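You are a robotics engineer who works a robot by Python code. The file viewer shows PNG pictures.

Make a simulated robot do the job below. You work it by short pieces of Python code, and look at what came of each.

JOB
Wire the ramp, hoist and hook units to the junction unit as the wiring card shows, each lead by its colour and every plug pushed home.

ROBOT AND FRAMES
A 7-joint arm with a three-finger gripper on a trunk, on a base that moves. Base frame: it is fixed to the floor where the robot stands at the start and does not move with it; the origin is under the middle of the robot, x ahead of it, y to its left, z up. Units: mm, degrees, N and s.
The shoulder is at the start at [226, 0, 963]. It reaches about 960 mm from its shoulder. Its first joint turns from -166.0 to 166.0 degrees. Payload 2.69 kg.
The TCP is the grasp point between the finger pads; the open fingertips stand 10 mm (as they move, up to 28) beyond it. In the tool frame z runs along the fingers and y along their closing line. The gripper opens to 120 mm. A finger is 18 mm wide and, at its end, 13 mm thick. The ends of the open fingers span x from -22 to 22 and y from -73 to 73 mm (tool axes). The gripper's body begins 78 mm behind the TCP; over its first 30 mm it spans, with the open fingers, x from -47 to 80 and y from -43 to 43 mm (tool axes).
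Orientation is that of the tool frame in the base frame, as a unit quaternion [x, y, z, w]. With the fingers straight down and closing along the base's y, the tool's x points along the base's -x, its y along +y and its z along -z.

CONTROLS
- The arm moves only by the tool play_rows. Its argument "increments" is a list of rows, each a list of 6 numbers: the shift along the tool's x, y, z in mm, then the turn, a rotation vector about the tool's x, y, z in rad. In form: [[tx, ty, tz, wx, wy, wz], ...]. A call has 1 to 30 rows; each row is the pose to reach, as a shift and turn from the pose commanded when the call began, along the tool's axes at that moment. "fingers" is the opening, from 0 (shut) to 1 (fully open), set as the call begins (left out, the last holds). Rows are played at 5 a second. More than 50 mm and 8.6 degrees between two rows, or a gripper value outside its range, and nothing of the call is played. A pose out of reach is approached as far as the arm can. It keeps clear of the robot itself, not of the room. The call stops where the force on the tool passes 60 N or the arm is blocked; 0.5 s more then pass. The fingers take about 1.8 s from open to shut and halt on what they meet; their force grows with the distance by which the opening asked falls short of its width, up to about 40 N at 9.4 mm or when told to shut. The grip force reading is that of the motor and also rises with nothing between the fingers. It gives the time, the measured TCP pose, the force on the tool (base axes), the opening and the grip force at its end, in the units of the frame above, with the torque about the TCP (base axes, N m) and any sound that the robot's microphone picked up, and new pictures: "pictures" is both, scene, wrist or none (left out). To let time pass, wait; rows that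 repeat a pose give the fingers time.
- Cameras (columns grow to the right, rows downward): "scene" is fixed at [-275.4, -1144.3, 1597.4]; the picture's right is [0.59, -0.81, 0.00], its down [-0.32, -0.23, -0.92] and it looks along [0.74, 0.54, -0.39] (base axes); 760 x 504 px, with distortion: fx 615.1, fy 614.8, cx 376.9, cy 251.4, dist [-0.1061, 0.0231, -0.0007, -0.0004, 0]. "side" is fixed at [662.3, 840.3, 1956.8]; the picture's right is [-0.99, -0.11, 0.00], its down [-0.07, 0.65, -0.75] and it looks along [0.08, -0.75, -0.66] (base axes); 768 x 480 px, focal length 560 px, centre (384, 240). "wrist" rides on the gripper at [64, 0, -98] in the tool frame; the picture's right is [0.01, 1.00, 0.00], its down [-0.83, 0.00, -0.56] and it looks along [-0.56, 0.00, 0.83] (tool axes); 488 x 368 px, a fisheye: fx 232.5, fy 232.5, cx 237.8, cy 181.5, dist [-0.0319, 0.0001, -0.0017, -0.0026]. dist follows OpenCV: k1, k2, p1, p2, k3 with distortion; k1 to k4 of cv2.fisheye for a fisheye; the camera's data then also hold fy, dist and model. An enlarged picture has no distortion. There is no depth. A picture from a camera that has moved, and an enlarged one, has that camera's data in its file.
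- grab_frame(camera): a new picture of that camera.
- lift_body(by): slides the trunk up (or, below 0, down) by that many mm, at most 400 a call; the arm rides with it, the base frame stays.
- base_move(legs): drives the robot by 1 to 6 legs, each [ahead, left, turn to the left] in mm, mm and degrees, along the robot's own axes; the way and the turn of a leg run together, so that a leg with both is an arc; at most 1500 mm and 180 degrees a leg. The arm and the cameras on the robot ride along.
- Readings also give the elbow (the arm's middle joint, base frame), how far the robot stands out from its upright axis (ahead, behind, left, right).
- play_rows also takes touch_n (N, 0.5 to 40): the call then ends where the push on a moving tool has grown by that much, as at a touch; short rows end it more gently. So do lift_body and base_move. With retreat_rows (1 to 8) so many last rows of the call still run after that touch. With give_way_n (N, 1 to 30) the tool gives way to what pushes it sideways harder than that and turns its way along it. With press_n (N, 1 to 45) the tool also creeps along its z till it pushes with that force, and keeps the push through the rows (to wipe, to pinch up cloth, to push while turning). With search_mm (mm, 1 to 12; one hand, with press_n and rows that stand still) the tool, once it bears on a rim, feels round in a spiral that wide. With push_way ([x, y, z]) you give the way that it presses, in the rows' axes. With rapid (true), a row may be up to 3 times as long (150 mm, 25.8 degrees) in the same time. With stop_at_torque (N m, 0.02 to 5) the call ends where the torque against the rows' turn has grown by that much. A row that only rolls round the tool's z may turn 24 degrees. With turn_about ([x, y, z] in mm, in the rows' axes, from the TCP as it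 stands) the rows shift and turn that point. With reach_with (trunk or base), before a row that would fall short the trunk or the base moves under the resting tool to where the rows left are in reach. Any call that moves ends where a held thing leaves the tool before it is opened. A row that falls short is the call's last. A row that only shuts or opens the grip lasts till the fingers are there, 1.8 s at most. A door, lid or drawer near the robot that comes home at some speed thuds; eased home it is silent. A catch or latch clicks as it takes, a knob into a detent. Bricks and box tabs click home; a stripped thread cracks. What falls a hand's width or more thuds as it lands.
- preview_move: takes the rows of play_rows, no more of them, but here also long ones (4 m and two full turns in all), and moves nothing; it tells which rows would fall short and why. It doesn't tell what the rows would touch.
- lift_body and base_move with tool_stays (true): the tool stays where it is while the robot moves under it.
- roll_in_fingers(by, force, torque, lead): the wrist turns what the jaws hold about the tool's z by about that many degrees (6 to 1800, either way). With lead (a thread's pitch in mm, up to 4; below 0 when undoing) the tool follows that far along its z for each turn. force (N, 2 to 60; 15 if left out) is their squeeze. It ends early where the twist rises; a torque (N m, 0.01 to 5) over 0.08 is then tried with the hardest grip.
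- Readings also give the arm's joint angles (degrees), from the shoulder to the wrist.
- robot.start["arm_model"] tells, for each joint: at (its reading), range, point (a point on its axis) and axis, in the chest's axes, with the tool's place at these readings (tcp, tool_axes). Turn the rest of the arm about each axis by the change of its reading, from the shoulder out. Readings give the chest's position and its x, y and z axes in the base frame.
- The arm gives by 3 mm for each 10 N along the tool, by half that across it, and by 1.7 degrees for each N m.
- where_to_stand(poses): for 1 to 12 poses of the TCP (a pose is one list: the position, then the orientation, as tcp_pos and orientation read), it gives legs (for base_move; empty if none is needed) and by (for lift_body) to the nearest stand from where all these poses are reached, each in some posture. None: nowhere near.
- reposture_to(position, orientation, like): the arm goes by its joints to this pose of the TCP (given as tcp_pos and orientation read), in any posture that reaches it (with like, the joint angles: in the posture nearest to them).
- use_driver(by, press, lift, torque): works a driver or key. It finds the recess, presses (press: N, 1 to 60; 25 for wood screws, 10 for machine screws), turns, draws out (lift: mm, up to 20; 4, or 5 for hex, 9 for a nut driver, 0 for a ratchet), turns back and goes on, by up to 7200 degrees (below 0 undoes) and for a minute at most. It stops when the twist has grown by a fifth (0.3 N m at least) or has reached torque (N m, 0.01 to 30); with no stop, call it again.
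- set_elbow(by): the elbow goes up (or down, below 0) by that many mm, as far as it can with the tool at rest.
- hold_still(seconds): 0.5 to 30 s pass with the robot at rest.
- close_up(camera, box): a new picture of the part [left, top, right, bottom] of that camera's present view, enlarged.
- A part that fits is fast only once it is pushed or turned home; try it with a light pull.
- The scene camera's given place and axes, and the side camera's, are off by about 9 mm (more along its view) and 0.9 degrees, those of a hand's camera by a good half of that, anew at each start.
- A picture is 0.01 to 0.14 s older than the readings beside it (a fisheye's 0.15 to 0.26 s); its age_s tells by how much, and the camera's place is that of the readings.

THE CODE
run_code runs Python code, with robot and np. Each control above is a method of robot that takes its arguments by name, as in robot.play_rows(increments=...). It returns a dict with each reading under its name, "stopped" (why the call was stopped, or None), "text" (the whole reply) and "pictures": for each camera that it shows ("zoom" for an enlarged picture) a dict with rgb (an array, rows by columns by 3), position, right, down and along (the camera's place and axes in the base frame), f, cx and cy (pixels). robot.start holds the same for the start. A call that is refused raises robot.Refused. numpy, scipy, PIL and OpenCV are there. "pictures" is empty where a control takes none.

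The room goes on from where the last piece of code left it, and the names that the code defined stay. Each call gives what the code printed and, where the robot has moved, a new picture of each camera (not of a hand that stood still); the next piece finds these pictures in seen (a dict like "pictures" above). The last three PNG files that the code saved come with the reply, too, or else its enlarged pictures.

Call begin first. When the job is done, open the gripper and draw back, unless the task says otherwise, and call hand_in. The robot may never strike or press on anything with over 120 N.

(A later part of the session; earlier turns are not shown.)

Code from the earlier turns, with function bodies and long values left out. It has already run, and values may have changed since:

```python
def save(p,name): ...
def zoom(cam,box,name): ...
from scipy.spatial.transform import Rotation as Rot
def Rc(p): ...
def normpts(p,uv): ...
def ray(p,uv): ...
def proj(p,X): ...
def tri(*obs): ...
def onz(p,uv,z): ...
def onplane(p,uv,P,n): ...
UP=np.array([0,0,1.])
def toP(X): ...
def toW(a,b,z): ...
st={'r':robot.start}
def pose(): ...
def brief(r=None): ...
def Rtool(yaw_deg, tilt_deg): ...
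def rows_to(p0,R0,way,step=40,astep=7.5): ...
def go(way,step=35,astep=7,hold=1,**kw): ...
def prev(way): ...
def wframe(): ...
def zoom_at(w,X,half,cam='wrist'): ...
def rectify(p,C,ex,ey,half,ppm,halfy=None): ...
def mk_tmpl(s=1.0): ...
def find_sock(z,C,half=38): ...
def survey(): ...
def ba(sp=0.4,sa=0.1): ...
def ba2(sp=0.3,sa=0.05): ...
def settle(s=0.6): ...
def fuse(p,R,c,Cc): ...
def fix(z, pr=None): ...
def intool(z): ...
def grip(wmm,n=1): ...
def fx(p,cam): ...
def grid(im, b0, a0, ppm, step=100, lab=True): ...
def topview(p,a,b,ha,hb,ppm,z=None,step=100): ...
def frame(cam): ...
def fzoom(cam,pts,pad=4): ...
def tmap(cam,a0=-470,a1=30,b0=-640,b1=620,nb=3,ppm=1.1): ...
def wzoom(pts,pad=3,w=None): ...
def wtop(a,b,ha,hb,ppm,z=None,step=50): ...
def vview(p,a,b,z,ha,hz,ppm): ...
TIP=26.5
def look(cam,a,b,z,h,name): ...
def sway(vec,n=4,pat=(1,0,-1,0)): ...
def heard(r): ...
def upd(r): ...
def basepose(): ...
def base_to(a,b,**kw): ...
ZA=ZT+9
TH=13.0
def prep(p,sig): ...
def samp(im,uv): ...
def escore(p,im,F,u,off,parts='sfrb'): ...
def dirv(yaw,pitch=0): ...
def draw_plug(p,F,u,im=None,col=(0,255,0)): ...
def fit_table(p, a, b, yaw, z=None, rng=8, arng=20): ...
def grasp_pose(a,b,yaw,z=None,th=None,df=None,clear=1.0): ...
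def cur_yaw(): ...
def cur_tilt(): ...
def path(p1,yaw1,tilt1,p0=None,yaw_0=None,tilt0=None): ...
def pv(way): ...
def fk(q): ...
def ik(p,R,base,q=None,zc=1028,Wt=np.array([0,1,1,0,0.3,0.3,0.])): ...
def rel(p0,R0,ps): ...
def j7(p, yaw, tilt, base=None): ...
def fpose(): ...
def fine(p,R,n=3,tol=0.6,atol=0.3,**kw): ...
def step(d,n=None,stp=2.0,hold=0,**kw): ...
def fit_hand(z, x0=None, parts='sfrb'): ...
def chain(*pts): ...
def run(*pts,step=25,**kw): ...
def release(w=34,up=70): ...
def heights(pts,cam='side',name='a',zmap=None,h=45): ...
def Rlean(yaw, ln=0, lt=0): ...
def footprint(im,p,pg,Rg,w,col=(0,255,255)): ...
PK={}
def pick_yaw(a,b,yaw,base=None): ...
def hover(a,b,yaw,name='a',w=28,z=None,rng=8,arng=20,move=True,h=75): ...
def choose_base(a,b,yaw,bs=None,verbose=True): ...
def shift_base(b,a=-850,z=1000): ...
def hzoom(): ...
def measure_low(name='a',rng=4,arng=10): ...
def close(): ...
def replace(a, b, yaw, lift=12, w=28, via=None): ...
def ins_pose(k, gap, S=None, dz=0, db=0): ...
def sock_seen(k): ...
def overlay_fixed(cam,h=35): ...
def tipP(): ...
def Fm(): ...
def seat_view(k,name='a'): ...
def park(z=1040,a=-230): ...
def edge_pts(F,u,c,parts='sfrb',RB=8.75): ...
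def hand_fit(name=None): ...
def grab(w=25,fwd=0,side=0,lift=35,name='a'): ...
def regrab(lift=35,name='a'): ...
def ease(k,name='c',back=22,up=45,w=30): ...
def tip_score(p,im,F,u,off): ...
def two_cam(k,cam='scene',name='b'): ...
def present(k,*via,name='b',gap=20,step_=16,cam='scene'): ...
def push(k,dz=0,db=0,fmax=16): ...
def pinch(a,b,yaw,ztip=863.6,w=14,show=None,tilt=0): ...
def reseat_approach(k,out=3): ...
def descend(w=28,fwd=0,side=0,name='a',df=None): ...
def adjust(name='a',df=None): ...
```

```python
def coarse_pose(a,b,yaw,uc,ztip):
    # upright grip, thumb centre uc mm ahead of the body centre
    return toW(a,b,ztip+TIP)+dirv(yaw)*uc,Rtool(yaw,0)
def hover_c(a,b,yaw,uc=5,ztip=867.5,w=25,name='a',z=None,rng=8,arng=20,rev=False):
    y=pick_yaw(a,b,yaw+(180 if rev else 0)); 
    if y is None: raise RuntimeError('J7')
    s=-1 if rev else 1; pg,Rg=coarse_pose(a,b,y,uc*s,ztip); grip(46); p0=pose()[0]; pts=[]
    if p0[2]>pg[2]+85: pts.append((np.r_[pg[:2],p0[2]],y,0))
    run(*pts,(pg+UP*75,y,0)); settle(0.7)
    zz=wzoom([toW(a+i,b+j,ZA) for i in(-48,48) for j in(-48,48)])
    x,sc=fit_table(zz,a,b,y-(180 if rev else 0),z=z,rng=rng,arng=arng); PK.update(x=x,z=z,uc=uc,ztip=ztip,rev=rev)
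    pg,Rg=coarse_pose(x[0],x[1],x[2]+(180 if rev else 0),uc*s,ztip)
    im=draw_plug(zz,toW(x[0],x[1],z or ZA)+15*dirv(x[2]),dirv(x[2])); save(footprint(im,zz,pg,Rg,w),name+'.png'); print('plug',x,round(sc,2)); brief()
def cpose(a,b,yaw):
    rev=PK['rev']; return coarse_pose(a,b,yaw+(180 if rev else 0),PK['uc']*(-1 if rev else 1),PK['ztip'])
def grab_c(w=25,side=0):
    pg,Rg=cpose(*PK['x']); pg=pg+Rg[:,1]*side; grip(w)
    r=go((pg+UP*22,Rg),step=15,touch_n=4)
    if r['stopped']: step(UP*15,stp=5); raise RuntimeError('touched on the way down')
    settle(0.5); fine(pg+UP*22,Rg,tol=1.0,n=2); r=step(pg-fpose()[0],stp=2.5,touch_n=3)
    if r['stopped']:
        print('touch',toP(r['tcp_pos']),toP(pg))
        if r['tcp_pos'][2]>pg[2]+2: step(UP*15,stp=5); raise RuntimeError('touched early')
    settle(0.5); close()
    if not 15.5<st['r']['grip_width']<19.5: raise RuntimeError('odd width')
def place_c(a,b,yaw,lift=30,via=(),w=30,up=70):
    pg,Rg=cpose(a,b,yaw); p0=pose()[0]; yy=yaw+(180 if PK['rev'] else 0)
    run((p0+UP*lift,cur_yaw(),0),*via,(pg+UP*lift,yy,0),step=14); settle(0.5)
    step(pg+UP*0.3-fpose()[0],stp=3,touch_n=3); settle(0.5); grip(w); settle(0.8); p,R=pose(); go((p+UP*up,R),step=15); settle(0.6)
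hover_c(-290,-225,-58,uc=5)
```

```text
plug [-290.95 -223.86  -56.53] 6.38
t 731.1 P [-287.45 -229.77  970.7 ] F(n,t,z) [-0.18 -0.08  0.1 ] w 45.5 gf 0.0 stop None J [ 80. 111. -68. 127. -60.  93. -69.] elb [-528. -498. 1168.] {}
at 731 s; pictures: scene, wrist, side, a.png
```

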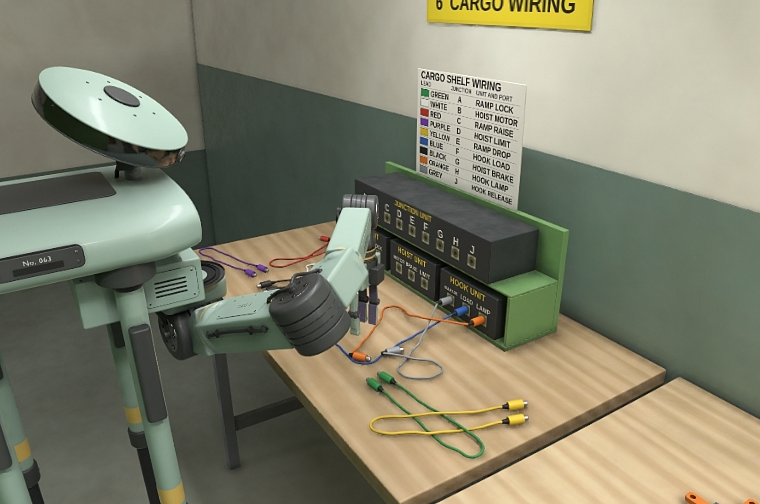

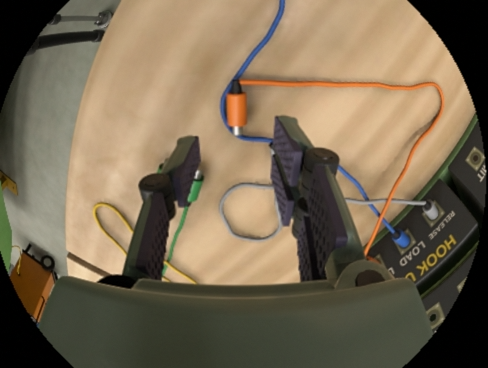

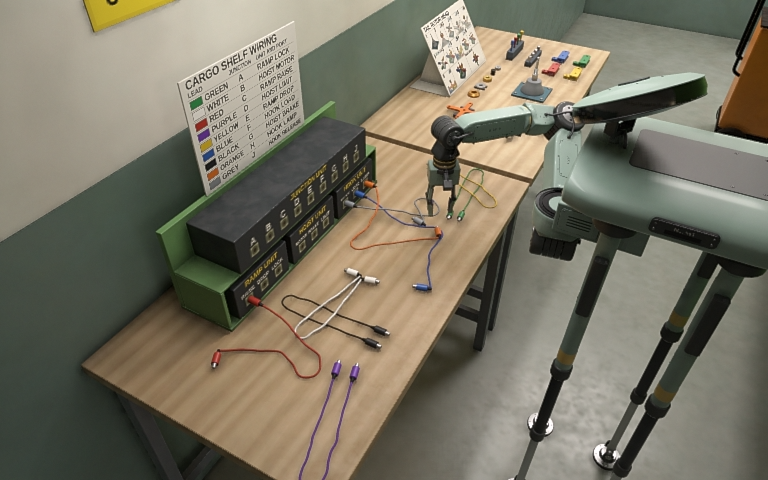

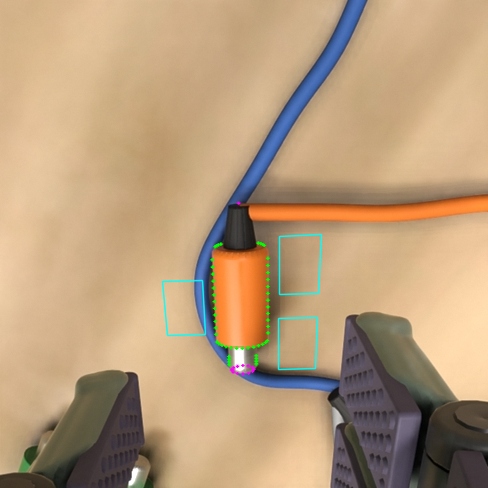

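```python
grab_c(25); place_c(-366,-226,-148); hover(-366,-226,-148,w=25,rng=14,arng=30)
```

```text
closed 17.6 38.9
OFF by 3.3 mm 0.4 deg
plug [-365.66 -226.63 -148.29] 5.02
t 755.6 P [-353.77 -217.71  968.7 ] F(n,t,z) [-0.39  0.16 -0.6 ] w 45.5 gf 0.1 stop None J [ 76. 113. -68. 132. -52. 102.  29.] elb [-514. -486. 1182.] {}
at 756 s; pictures: scene, wrist, side, a.png
```

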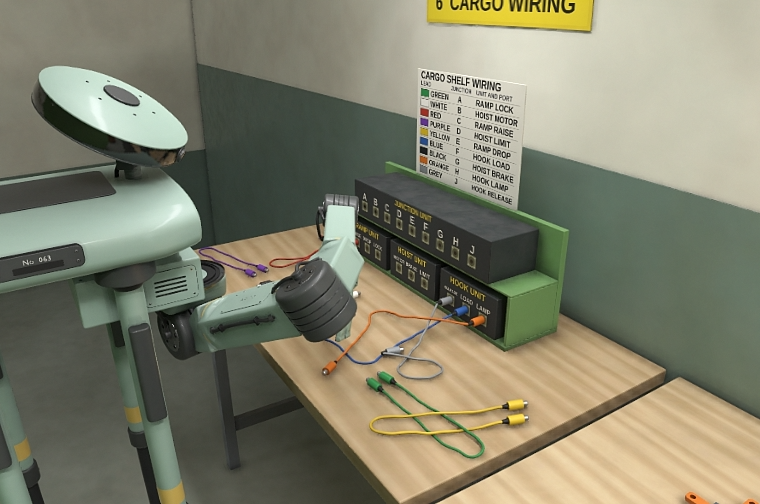

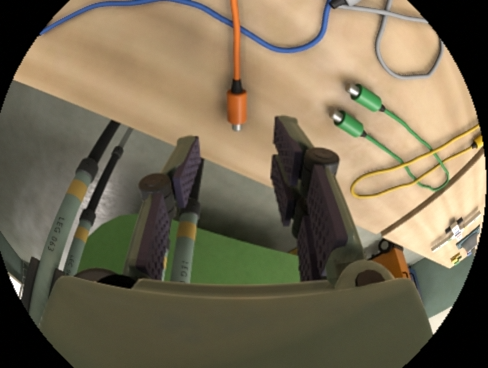

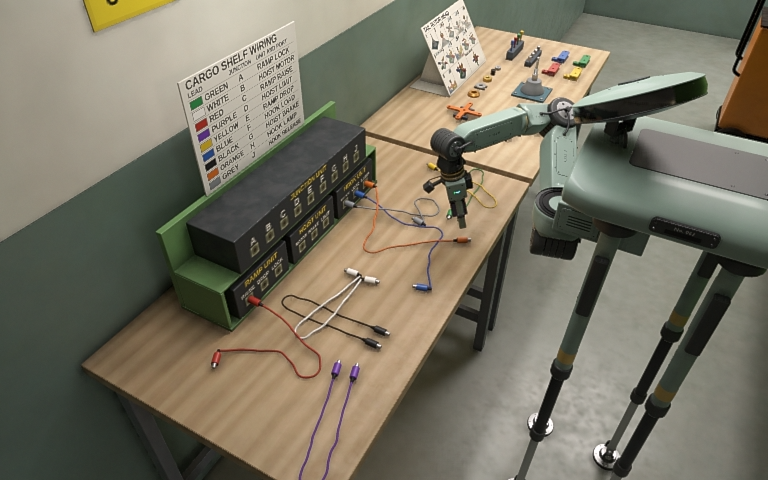

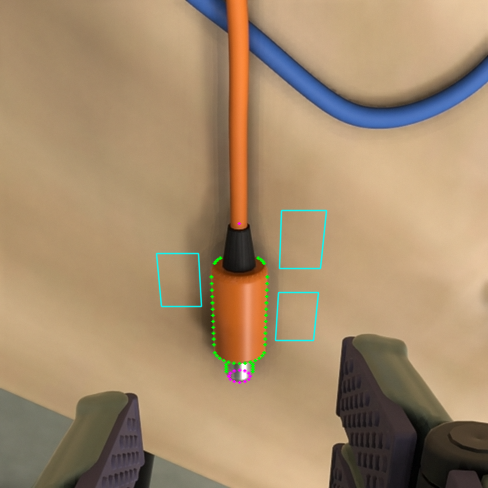

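```python
grab(26,lift=50)
present('H',(-320,-205,1010,-140,10),(-270,-195,1080,-95,TH),(-190,-185,1100,-40,TH),(-110,-180,1095,0,TH))
```

```text
table felt -0.6 [-0.34  0.44  0.11]
plug [-364.68 -226.   -147.9 ] 5.18 F [-22.51   0.05  27.54] u [-0.97  0.    0.23] df 28.3 tcp z 892.1
plug [-364.79 -226.45 -147.89] 5.02 F [-24.32  -0.21  28.57] u [-0.97  0.    0.23] df 30.2 tcp z 892.8
closed 17.4 40.1
in hand [ 0.37 -0.   -0.4 ] 4.89 [-24.68   0.6   28.65]
in hand [ 0.37 -0.27 -0.68] 6.12 [-24.67   0.33  28.65]
t 782.5 P [ -61.05 -180.68 1058.2 ] F(n,t,z) [-0.32 -0.02 -0.9 ] w 17.4 gf 39.8 stop None J [  46.  106.  -68.   87.  -83.  103. -136.] elb [-364. -402. 1143.] {}
socket ok True 0.87 t 3.2 score 5.88 2.55 true-read (a,b,z) [ 2.35  1.2  -2.58]
at 783 s; pictures: scene, wrist, side, a.png, b.png
```

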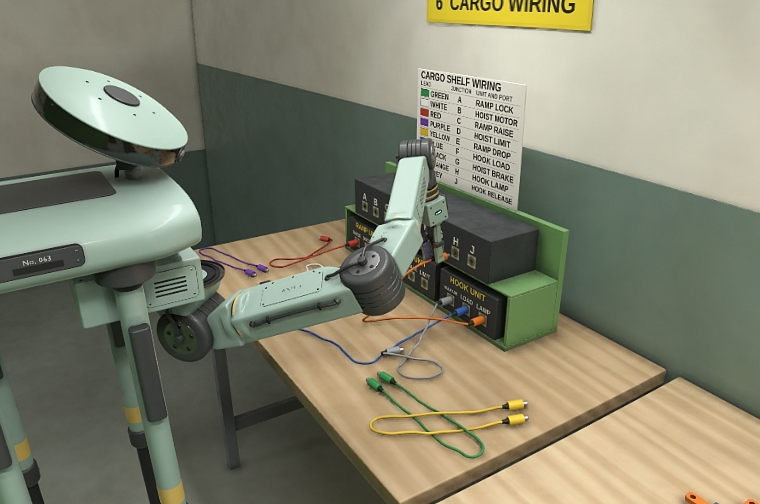

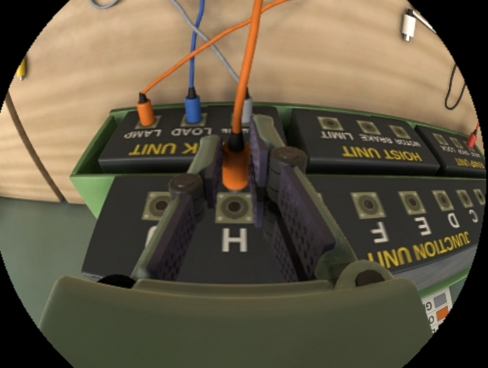

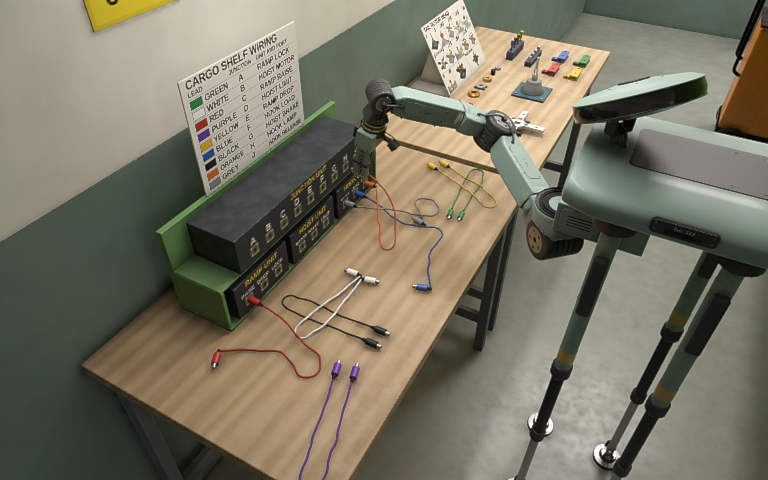

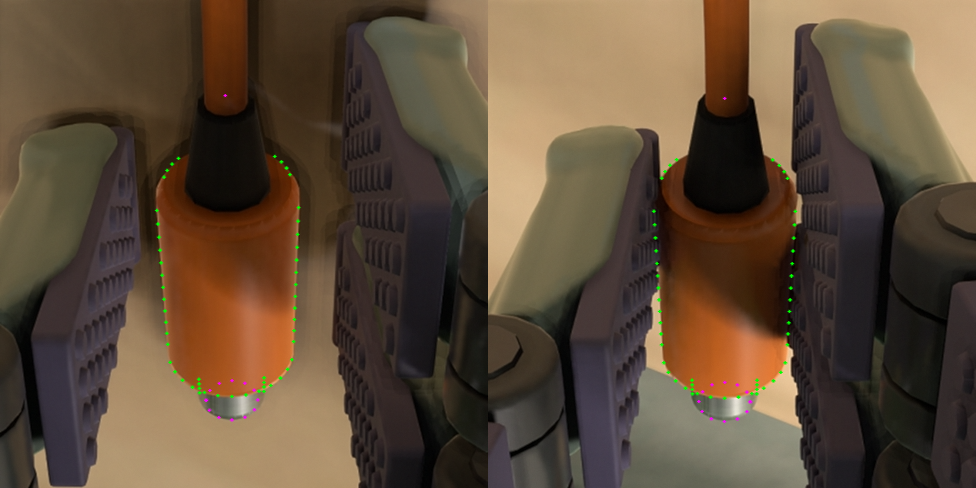

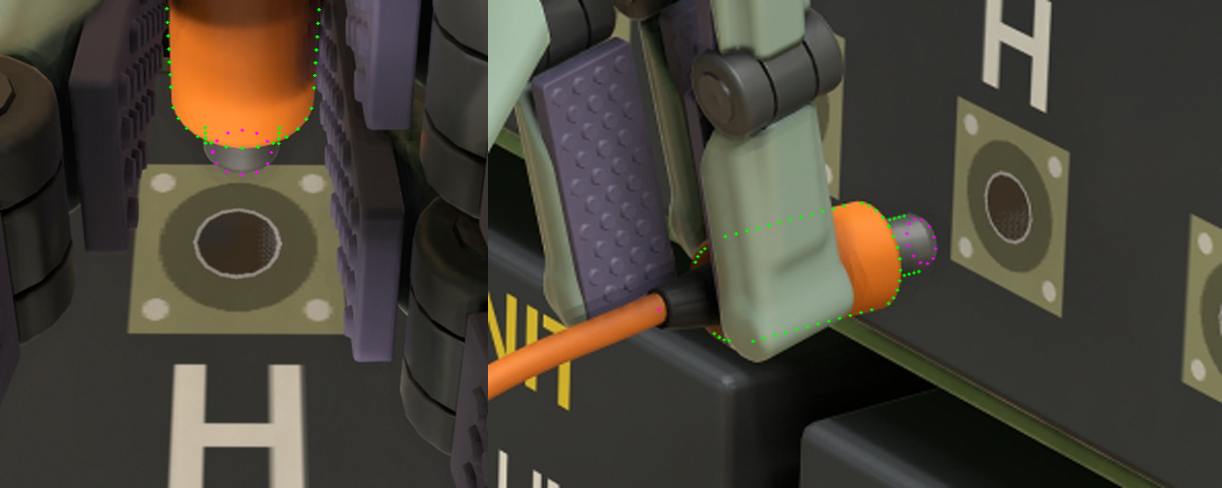

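```python
if push('H'):
    ease('H'); run((-200,-280,1120,-10,8)); grip(100); run((-240,-290,1030,-10,-3)); settle(0.8); save(wtop(-210,-260,110,130,3.5),'a.png')
```

```text
tip [-3.96  0.36 -0.13]
tip [ 3.37  1.09 -0.01] [-4.82  2.85 -0.57] False
tip [ 6.29  1.25 -1.15] [-10.34   2.91  -0.78] False
tip [7.44 0.98 0.14] [-13.52   1.73  -0.93] False
   >> heard: snap
tip [10.07  1.36 -0.21] [-9.98  2.12  0.73] False
tip [10.49  0.31  0.49] [-11.09   1.31  -1.14] False
tip [10.52  0.39  0.49] [-13.16   1.25  -1.25] False
tip [10.79  0.28  0.56] [-20.28   1.87  -2.36] False
snap True
pull [ 7.94 -0.72  2.16] [4.05 1.8  0.39]
t 805.0 P [ -95.39 -181.96 1136.1 ] F(n,t,z) [-0.42 -0.28 -0.3 ] w 30.3 gf 0.1 stop None J [  47.  113.  -62.   84.  -78.  109. -136.] elb [-381. -396. 1184.] {}
at 810 s; pictures: scene, wrist, side, c.png, a.png
```

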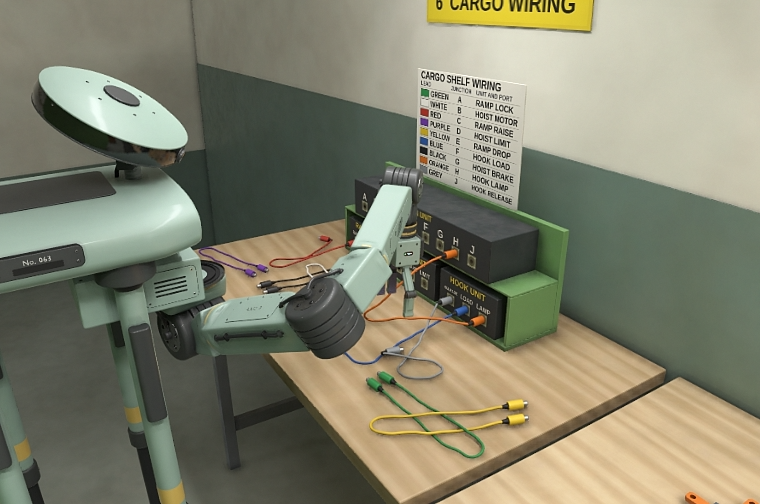

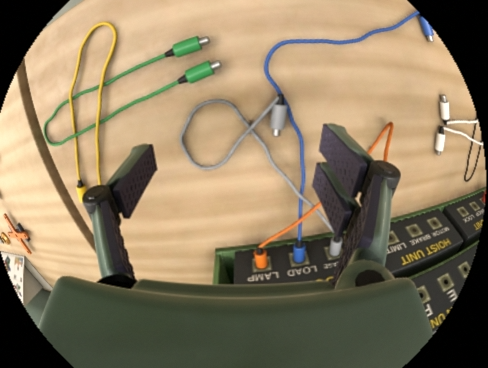

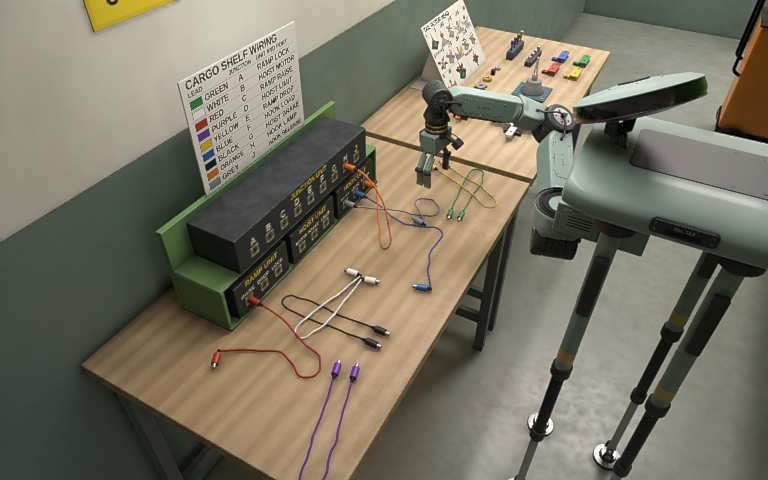

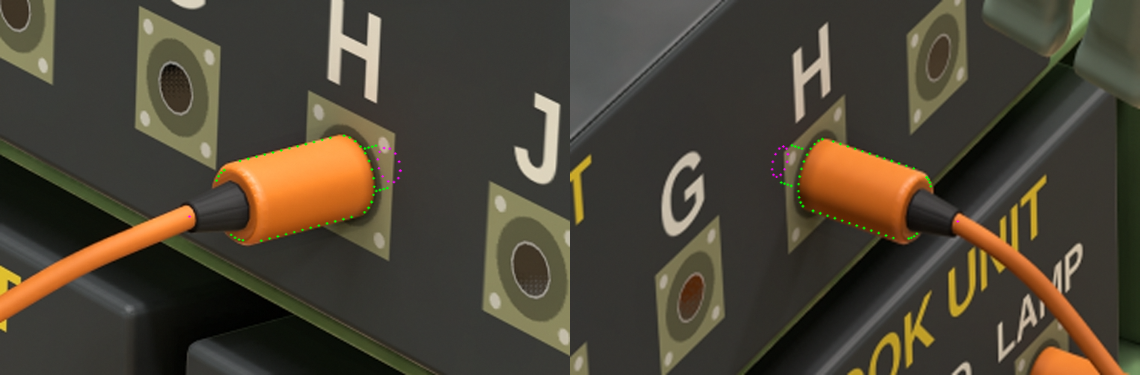

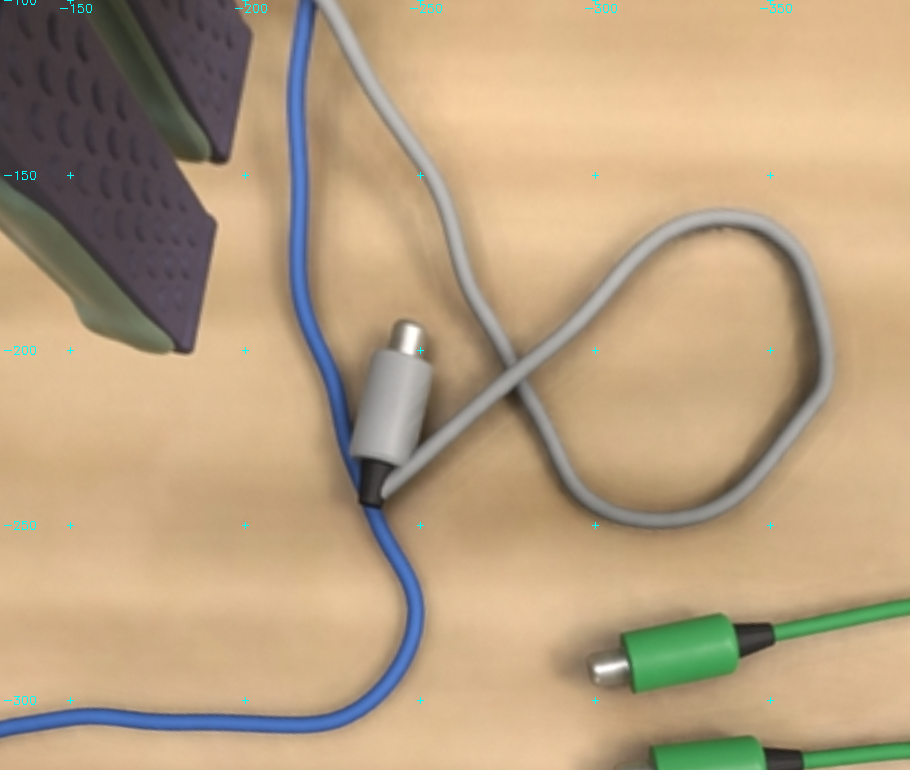

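```python
hover_c(-216,-242,-12,uc=9,w=23)
```

```text
plug [-217.95 -241.32  -14.22] 3.59
t 813.4 P [-206.86 -244.13  968.6 ] F(n,t,z) [-0.03  0.85  0.9 ] w 45.8 gf 0.0 stop None J [  69.  106.  -73.  112.  -68.   99. -120.] elb [-465. -483. 1138.] {}
at 813 s; pictures: scene, wrist, side, a.png
```

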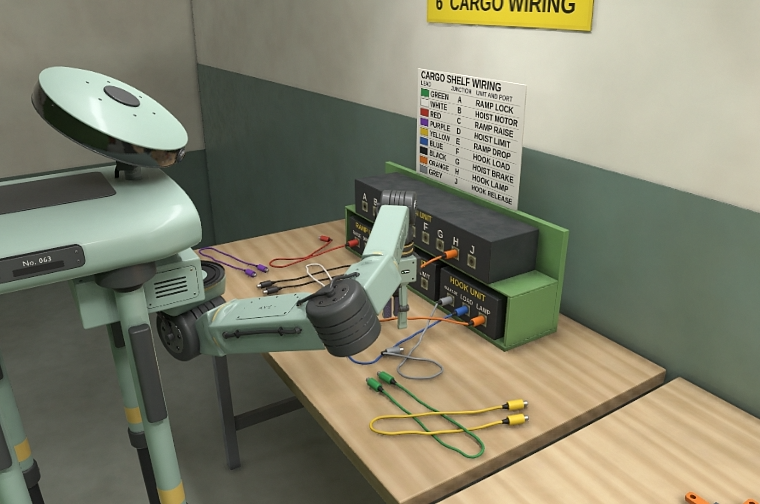

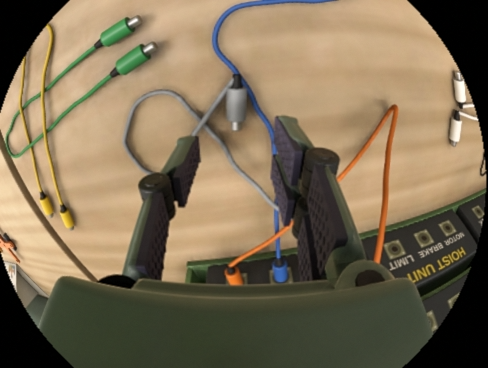

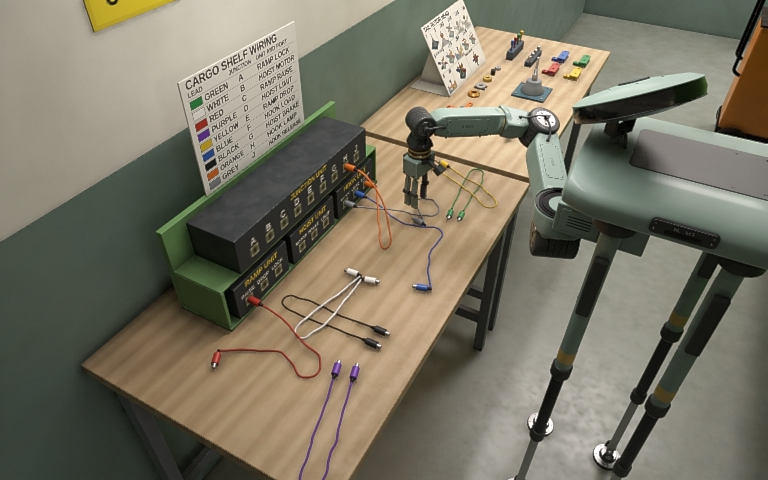

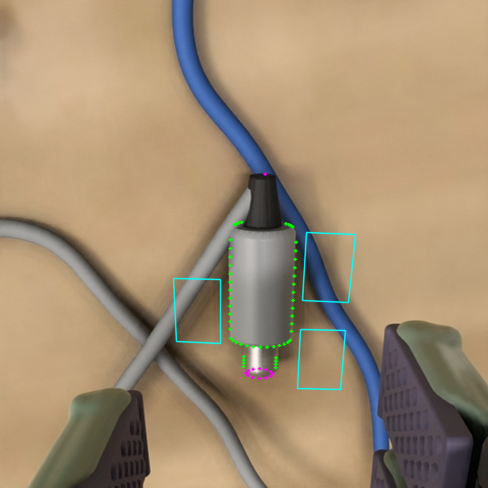

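```python
PK['uc']=12; grab_c(23,side=0.8); save(hzoom(),'b.png'); place_c(-240,-168,35,w=32); hover(-240,-168,35,w=25,rng=16,arng=40)
```

```text
closed 17.8 40.1
STOPPED stopped in row 9: the held thing left the tool; the commanded pose is now the measured one
plug [-229.5  -193.74   14.96] 1.93
t 837.1 P [-251.64 -178.38  968.7 ] F(n,t,z) [-0.02  0.32  0.7 ] w 45.9 gf 0.0 stop None J [  70.   97.  -63.  129.  -73.   95. -152.] elb [-472. -505. 1086.] {}
at 837 s; pictures: scene, wrist, side, b.png, a.png
```

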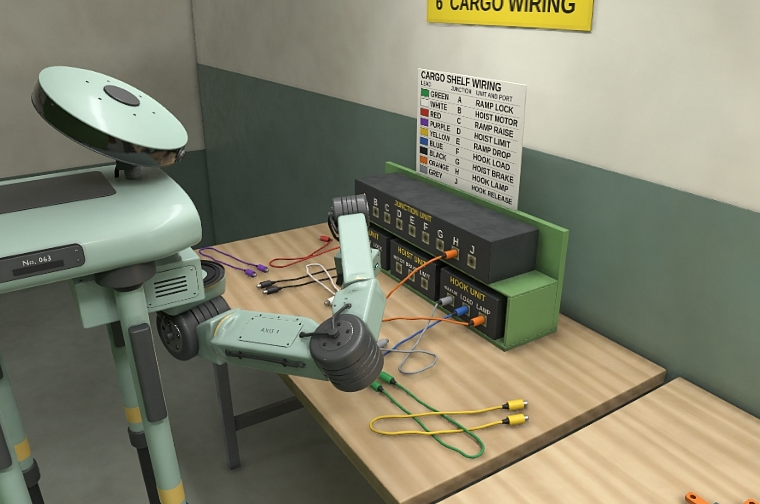

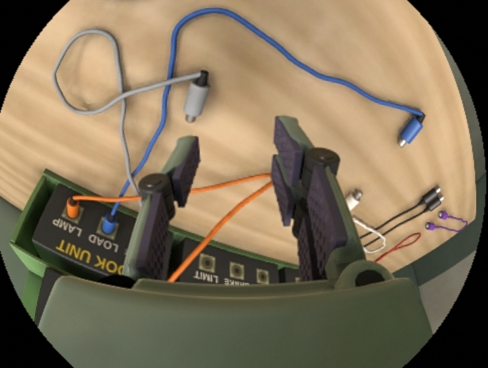

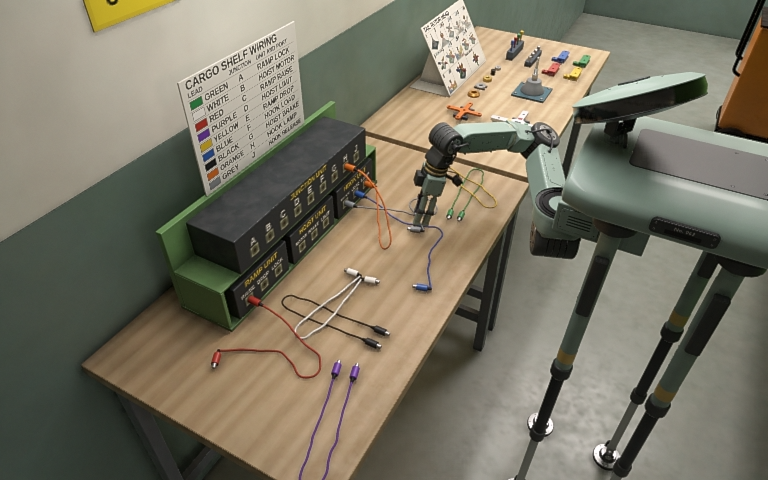

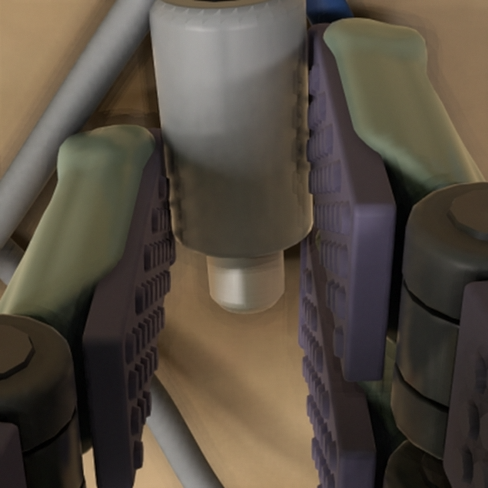

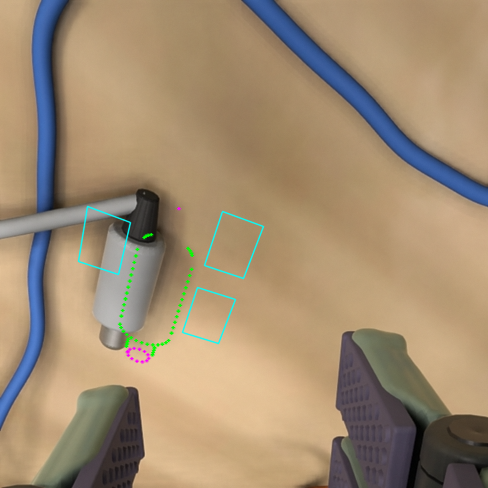

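```python
def go(way,step=35,astep=7,hold=1,strict=True,**kw):
    if isinstance(way,tuple): way=[way]
    p0,R0=pose()
    way=[(np.array(p,float),R) for p,R in way]
    ps=rows_to(p0,R0,way,step,astep); ps+= [ps[-1]]*hold
    while ps:
        p0,R0=pose(); ch=ps[:20] if len(ps)>22 else ps; ps=ps[len(ch):]
        r=upd(robot.play_rows(increments=rel(p0,R0,ch),**kw))
        if r['stopped']:
            print('STOPPED',r['stopped'],toP(r['tcp_pos']))
            if strict: raise RuntimeError('stopped')
            return r
    p,R=pose(); e=np.linalg.norm(p-way[-1][0]); ea=np.degrees(np.linalg.norm(Rot.from_matrix(R.T@way[-1][1]).as_rotvec()))
    if e>6 or ea>2: print('OFF by',round(e,1),'mm',round(ea,1),'deg')
    return r
hover(-228,-203,16,w=24)
```

```text
plug [-227.92 -203.02   14.62] 3.55
t 838.9 P [-242.  -206.   968.8] F(n,t,z) [-0.22 -0.52  0.4 ] w 45.9 gf 0.0 stop None J [  74.  100.  -65.  129.  -75.   94. -137.] elb [-493. -506. 1104.] {}
at 839 s; pictures: scene, wrist, side, a.png
```

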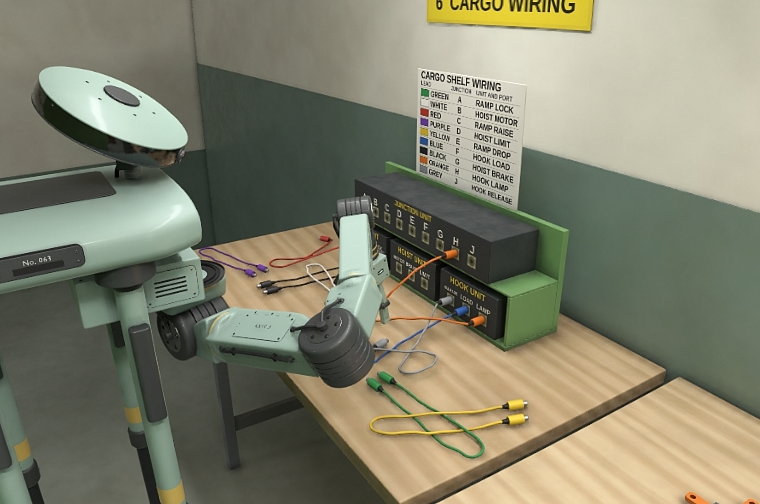

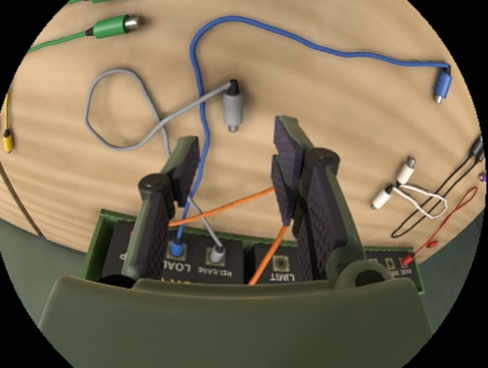

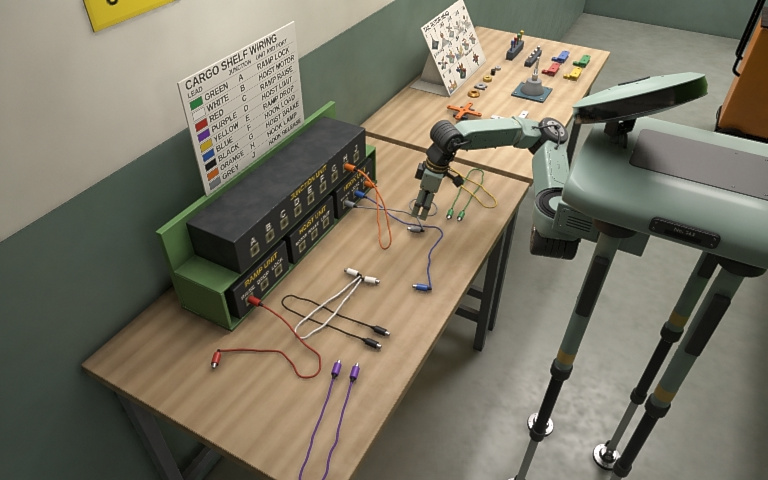

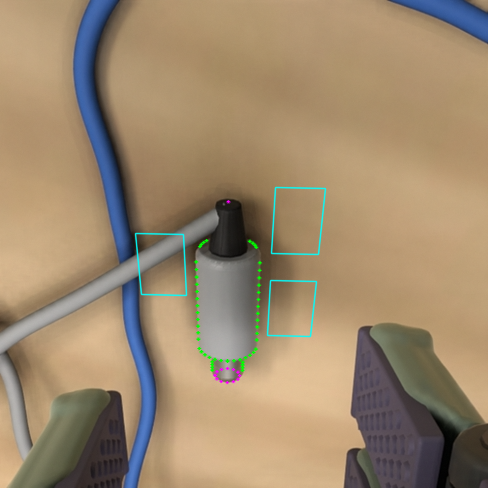

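```python
PK.update(uc=5,ztip=864.3,rev=False); run((cpose(*PK['x'])[0]+UP*60,PK['x'][2],0))
grab_c(24); place_c(-238,-168,46,lift=14,w=28,up=75); hover(-238,-168,46,w=24,rng=14,arng=40)
```

```text
closed 17.4 40.2
plug [-239.43 -168.05   46.84] 3.61
t 858.4 P [-248.79 -177.42  969.3 ] F(n,t,z) [-0.5 -0.1 -0.4] w 46.4 gf 0.0 stop None J [  70.   94.  -63.  128.  -73.   96. -164.] elb [-465. -499. 1077.] {}
at 858 s; pictures: scene, wrist, side, a.png
```

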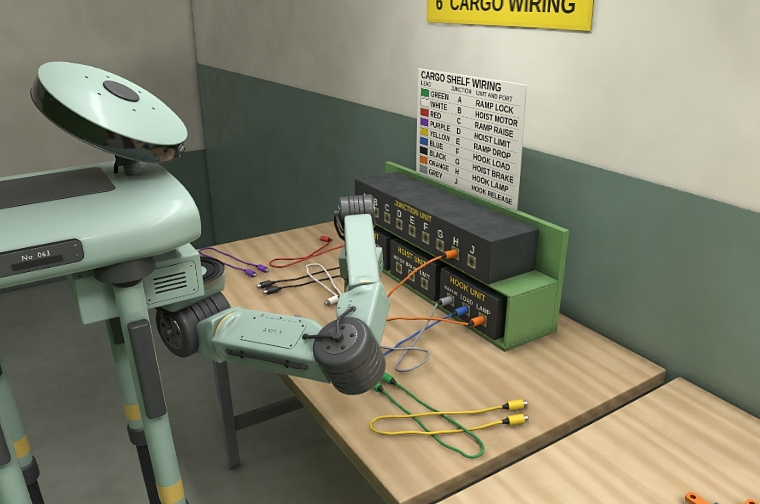

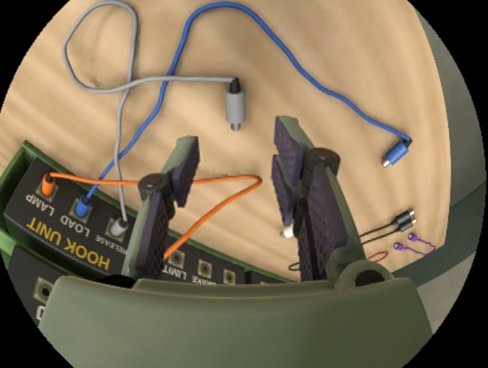

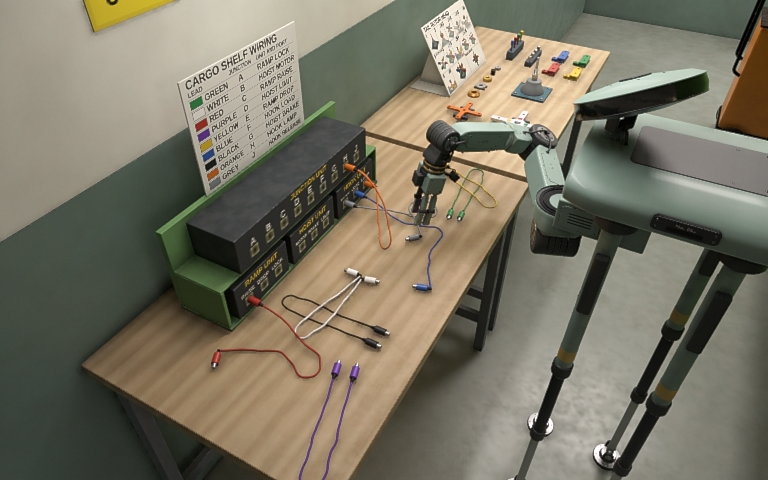

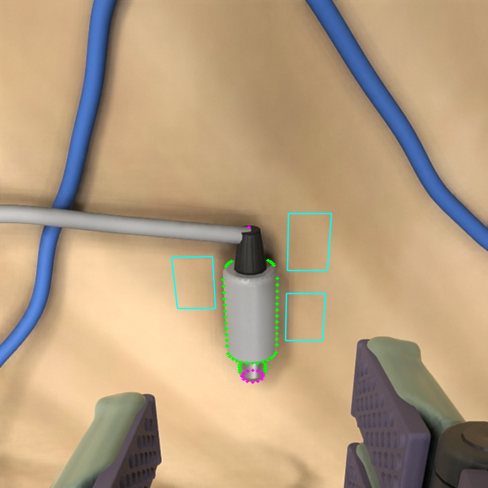

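```python
grab(25,lift=50)
present('J',(-260,-220,1000,25,TH),(-220,-260,1080,5,TH),(-110,-245,1095,0,TH))
```

```text
table felt -0.9 [-0.   -0.04 -0.17]
plug [-239.26 -168.32   46.53] 3.48 F [-23.67  -1.02  28.85] u [-0.97 -0.01  0.22] df 29.5 tcp z 893.2
closed 17.4 40.2
in hand [-0.07  0.24  0.06] 3.93 [-23.6    0.84  28.83]
in hand [-0.08  0.25  0.03] 4.1 [-23.59   0.85  28.83]
t 882.9 P [ -60.15 -241.17 1058.8 ] F(n,t,z) [ 0.51 -0.44  0.2 ] w 17.4 gf 39.8 stop None J [  54.  110.  -72.   86.  -78.   98. -142.] elb [-398. -426. 1165.] {}
socket ok True 0.85 t 3.6 score 3.98 2.2 true-read (a,b,z) [ 2.61  0.76 -1.62]
at 883 s; pictures: scene, wrist, side, a.png, b.png
```

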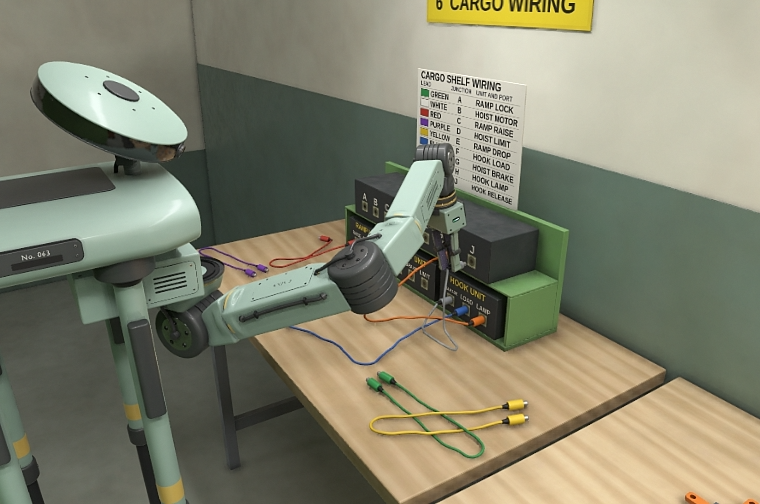

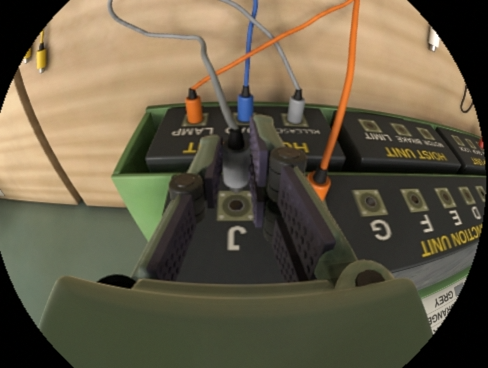

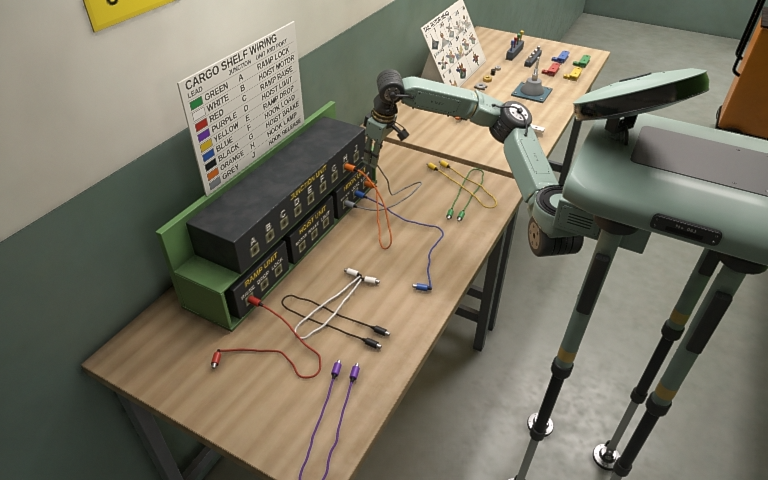

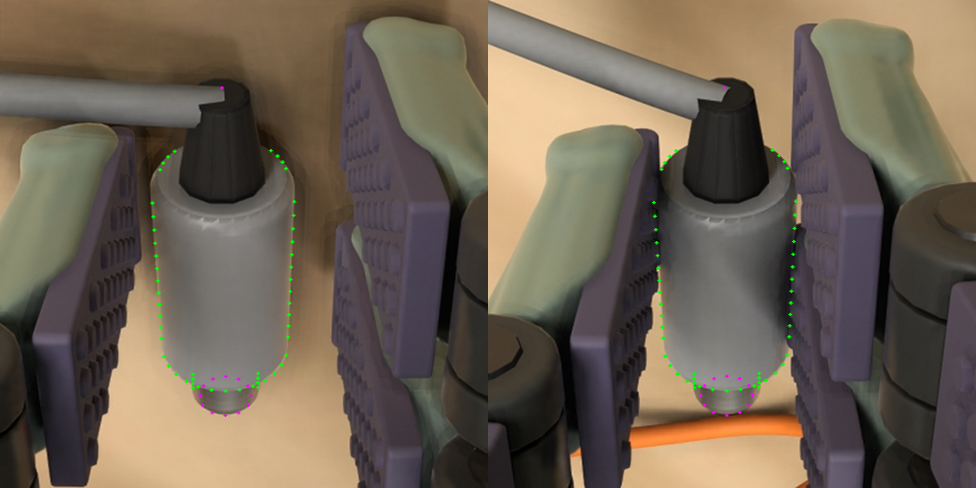

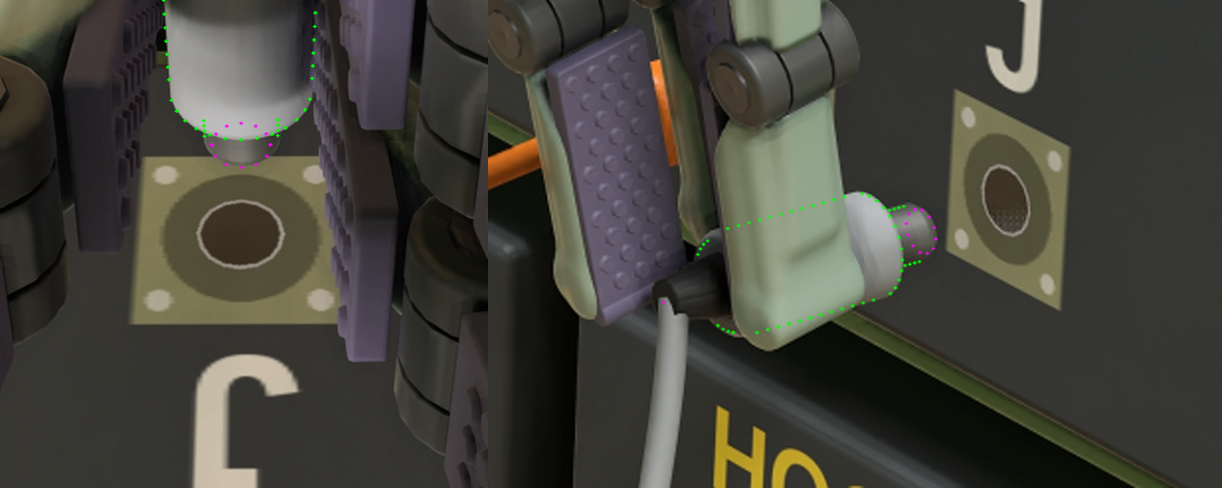

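```python
if push('J'):
    ease('J'); run((-260,-180,1110,0,5)); base_to(-870,130); grip(110); run((-270,170,1050,0,-8)); settle(0.8); save(wtop(-230,170,170,230,2.2),'a.png')
```

```text
tip [-3.78 -0.61 -0.6 ]
tip [3.06 0.39 0.51] [-3.07  2.25  0.91] False
tip [ 5.88  0.94 -0.23] [-8.45  1.81  0.9 ] False
tip [ 6.88  0.26 -0.29] [-11.15   1.56   1.06] False
tip [9.53 0.1  0.56] [-9.62  1.55  0.58] False
   >> heard: snap
tip [9.82 1.05 0.31] [-9.65  2.54  0.86] False
tip [11.32  0.52 -0.57] [-11.58   2.8    0.68] False
tip [11.2   0.25 -0.3 ] [-16.4    2.33   0.42] False
snap True
pull [9.08 0.19 1.57] [2.96 3.01 0.01]
t 908.6 P [ -93.97 -242.67 1134.4 ] F(n,t,z) [-0.09 -0.04  0.8 ] w 30.3 gf 0.1 stop None J [  55.  116.  -66.   83.  -73.  104. -144.] elb [-413. -419. 1204.] {}
base [-870.3  131.4    0.4] None
at 917 s; pictures: scene, wrist, side, c.png, a.png
```

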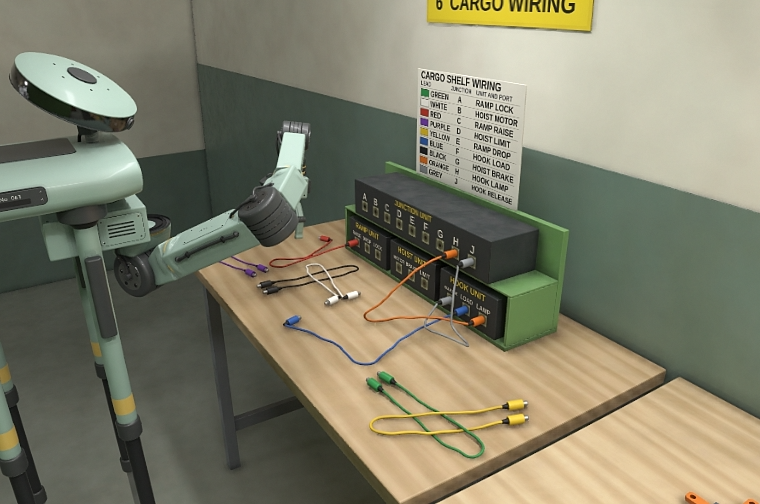

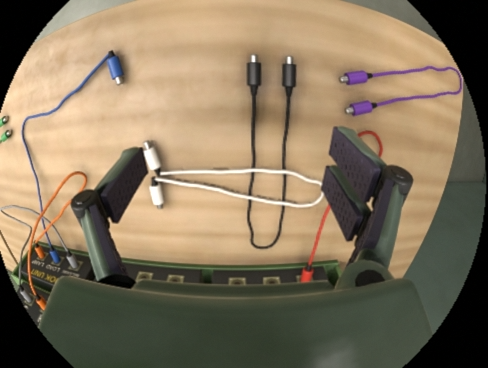

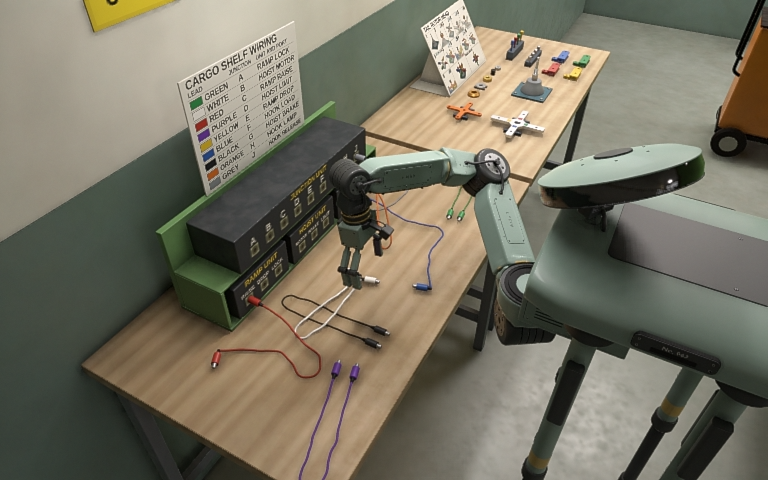

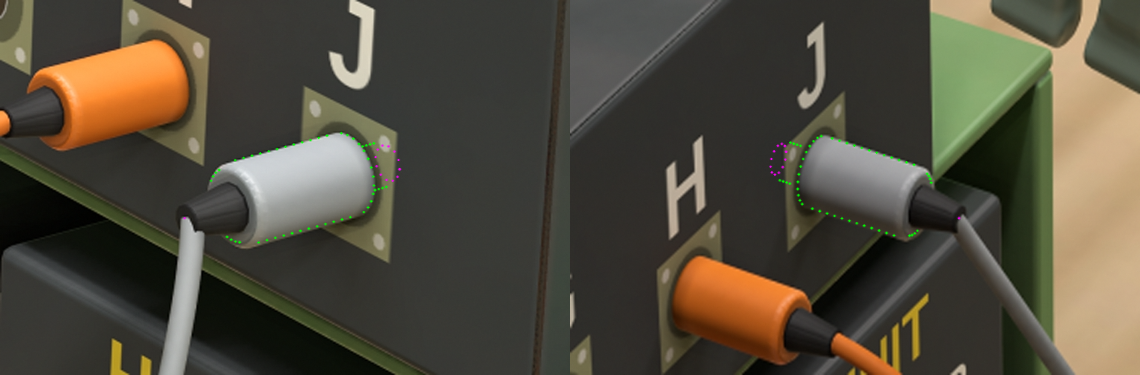

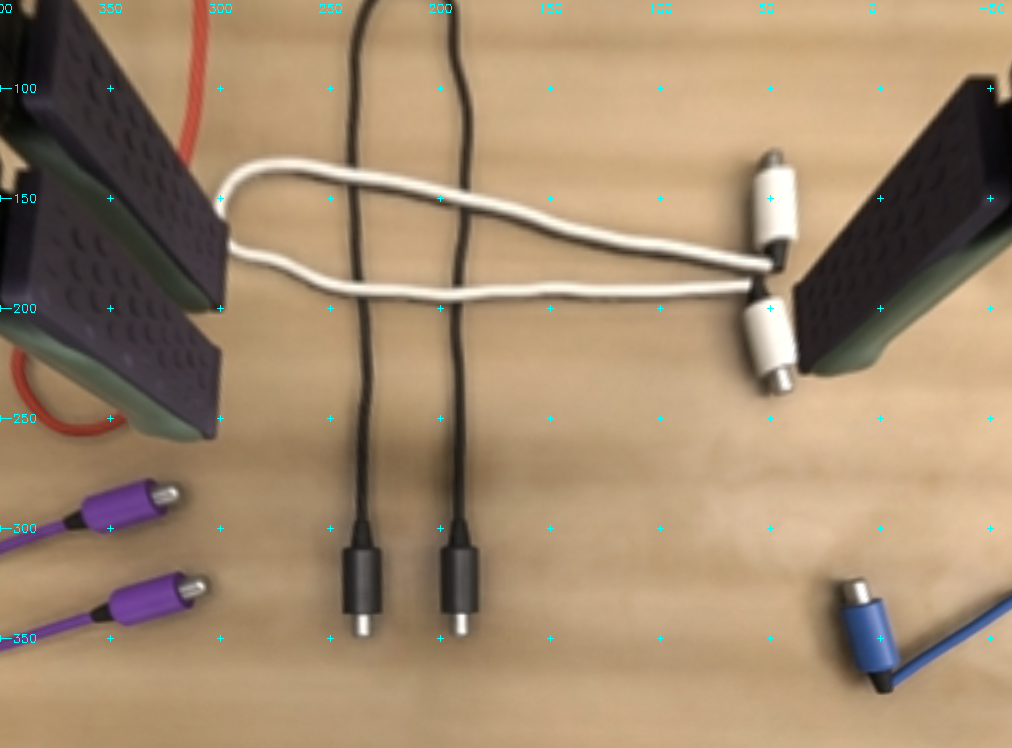

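```python
base_to(-880,400); 
pinch(-135.5,272,-90,ztip=863.2,w=15,show='a')
way=[(toW(-150,250,960),Rlean(-90,0)),(toW(-165,180,1080),Rlean(-90,12)),(toW(-170,160,1180),Rlean(-90,24)),(toW(-170,200,1245),Rlean(-90,34))]; print(pv(way+[(toW(-230,450,1245),Rlean(-90,36))]))
```

```text
base [-879.7  399.7    0.2] None
t 933.4 P [-134.94  272.05  890.2 ] F(n,t,z) [0.35 0.47 1.2 ] w 4.3 gf 40.5 stop None J [ 62. 105. -91.  94. -75.  88. -58.] elb [-460.  110. 1129.] {}
True
at 933 s; pictures: scene, wrist, side, a.png
```

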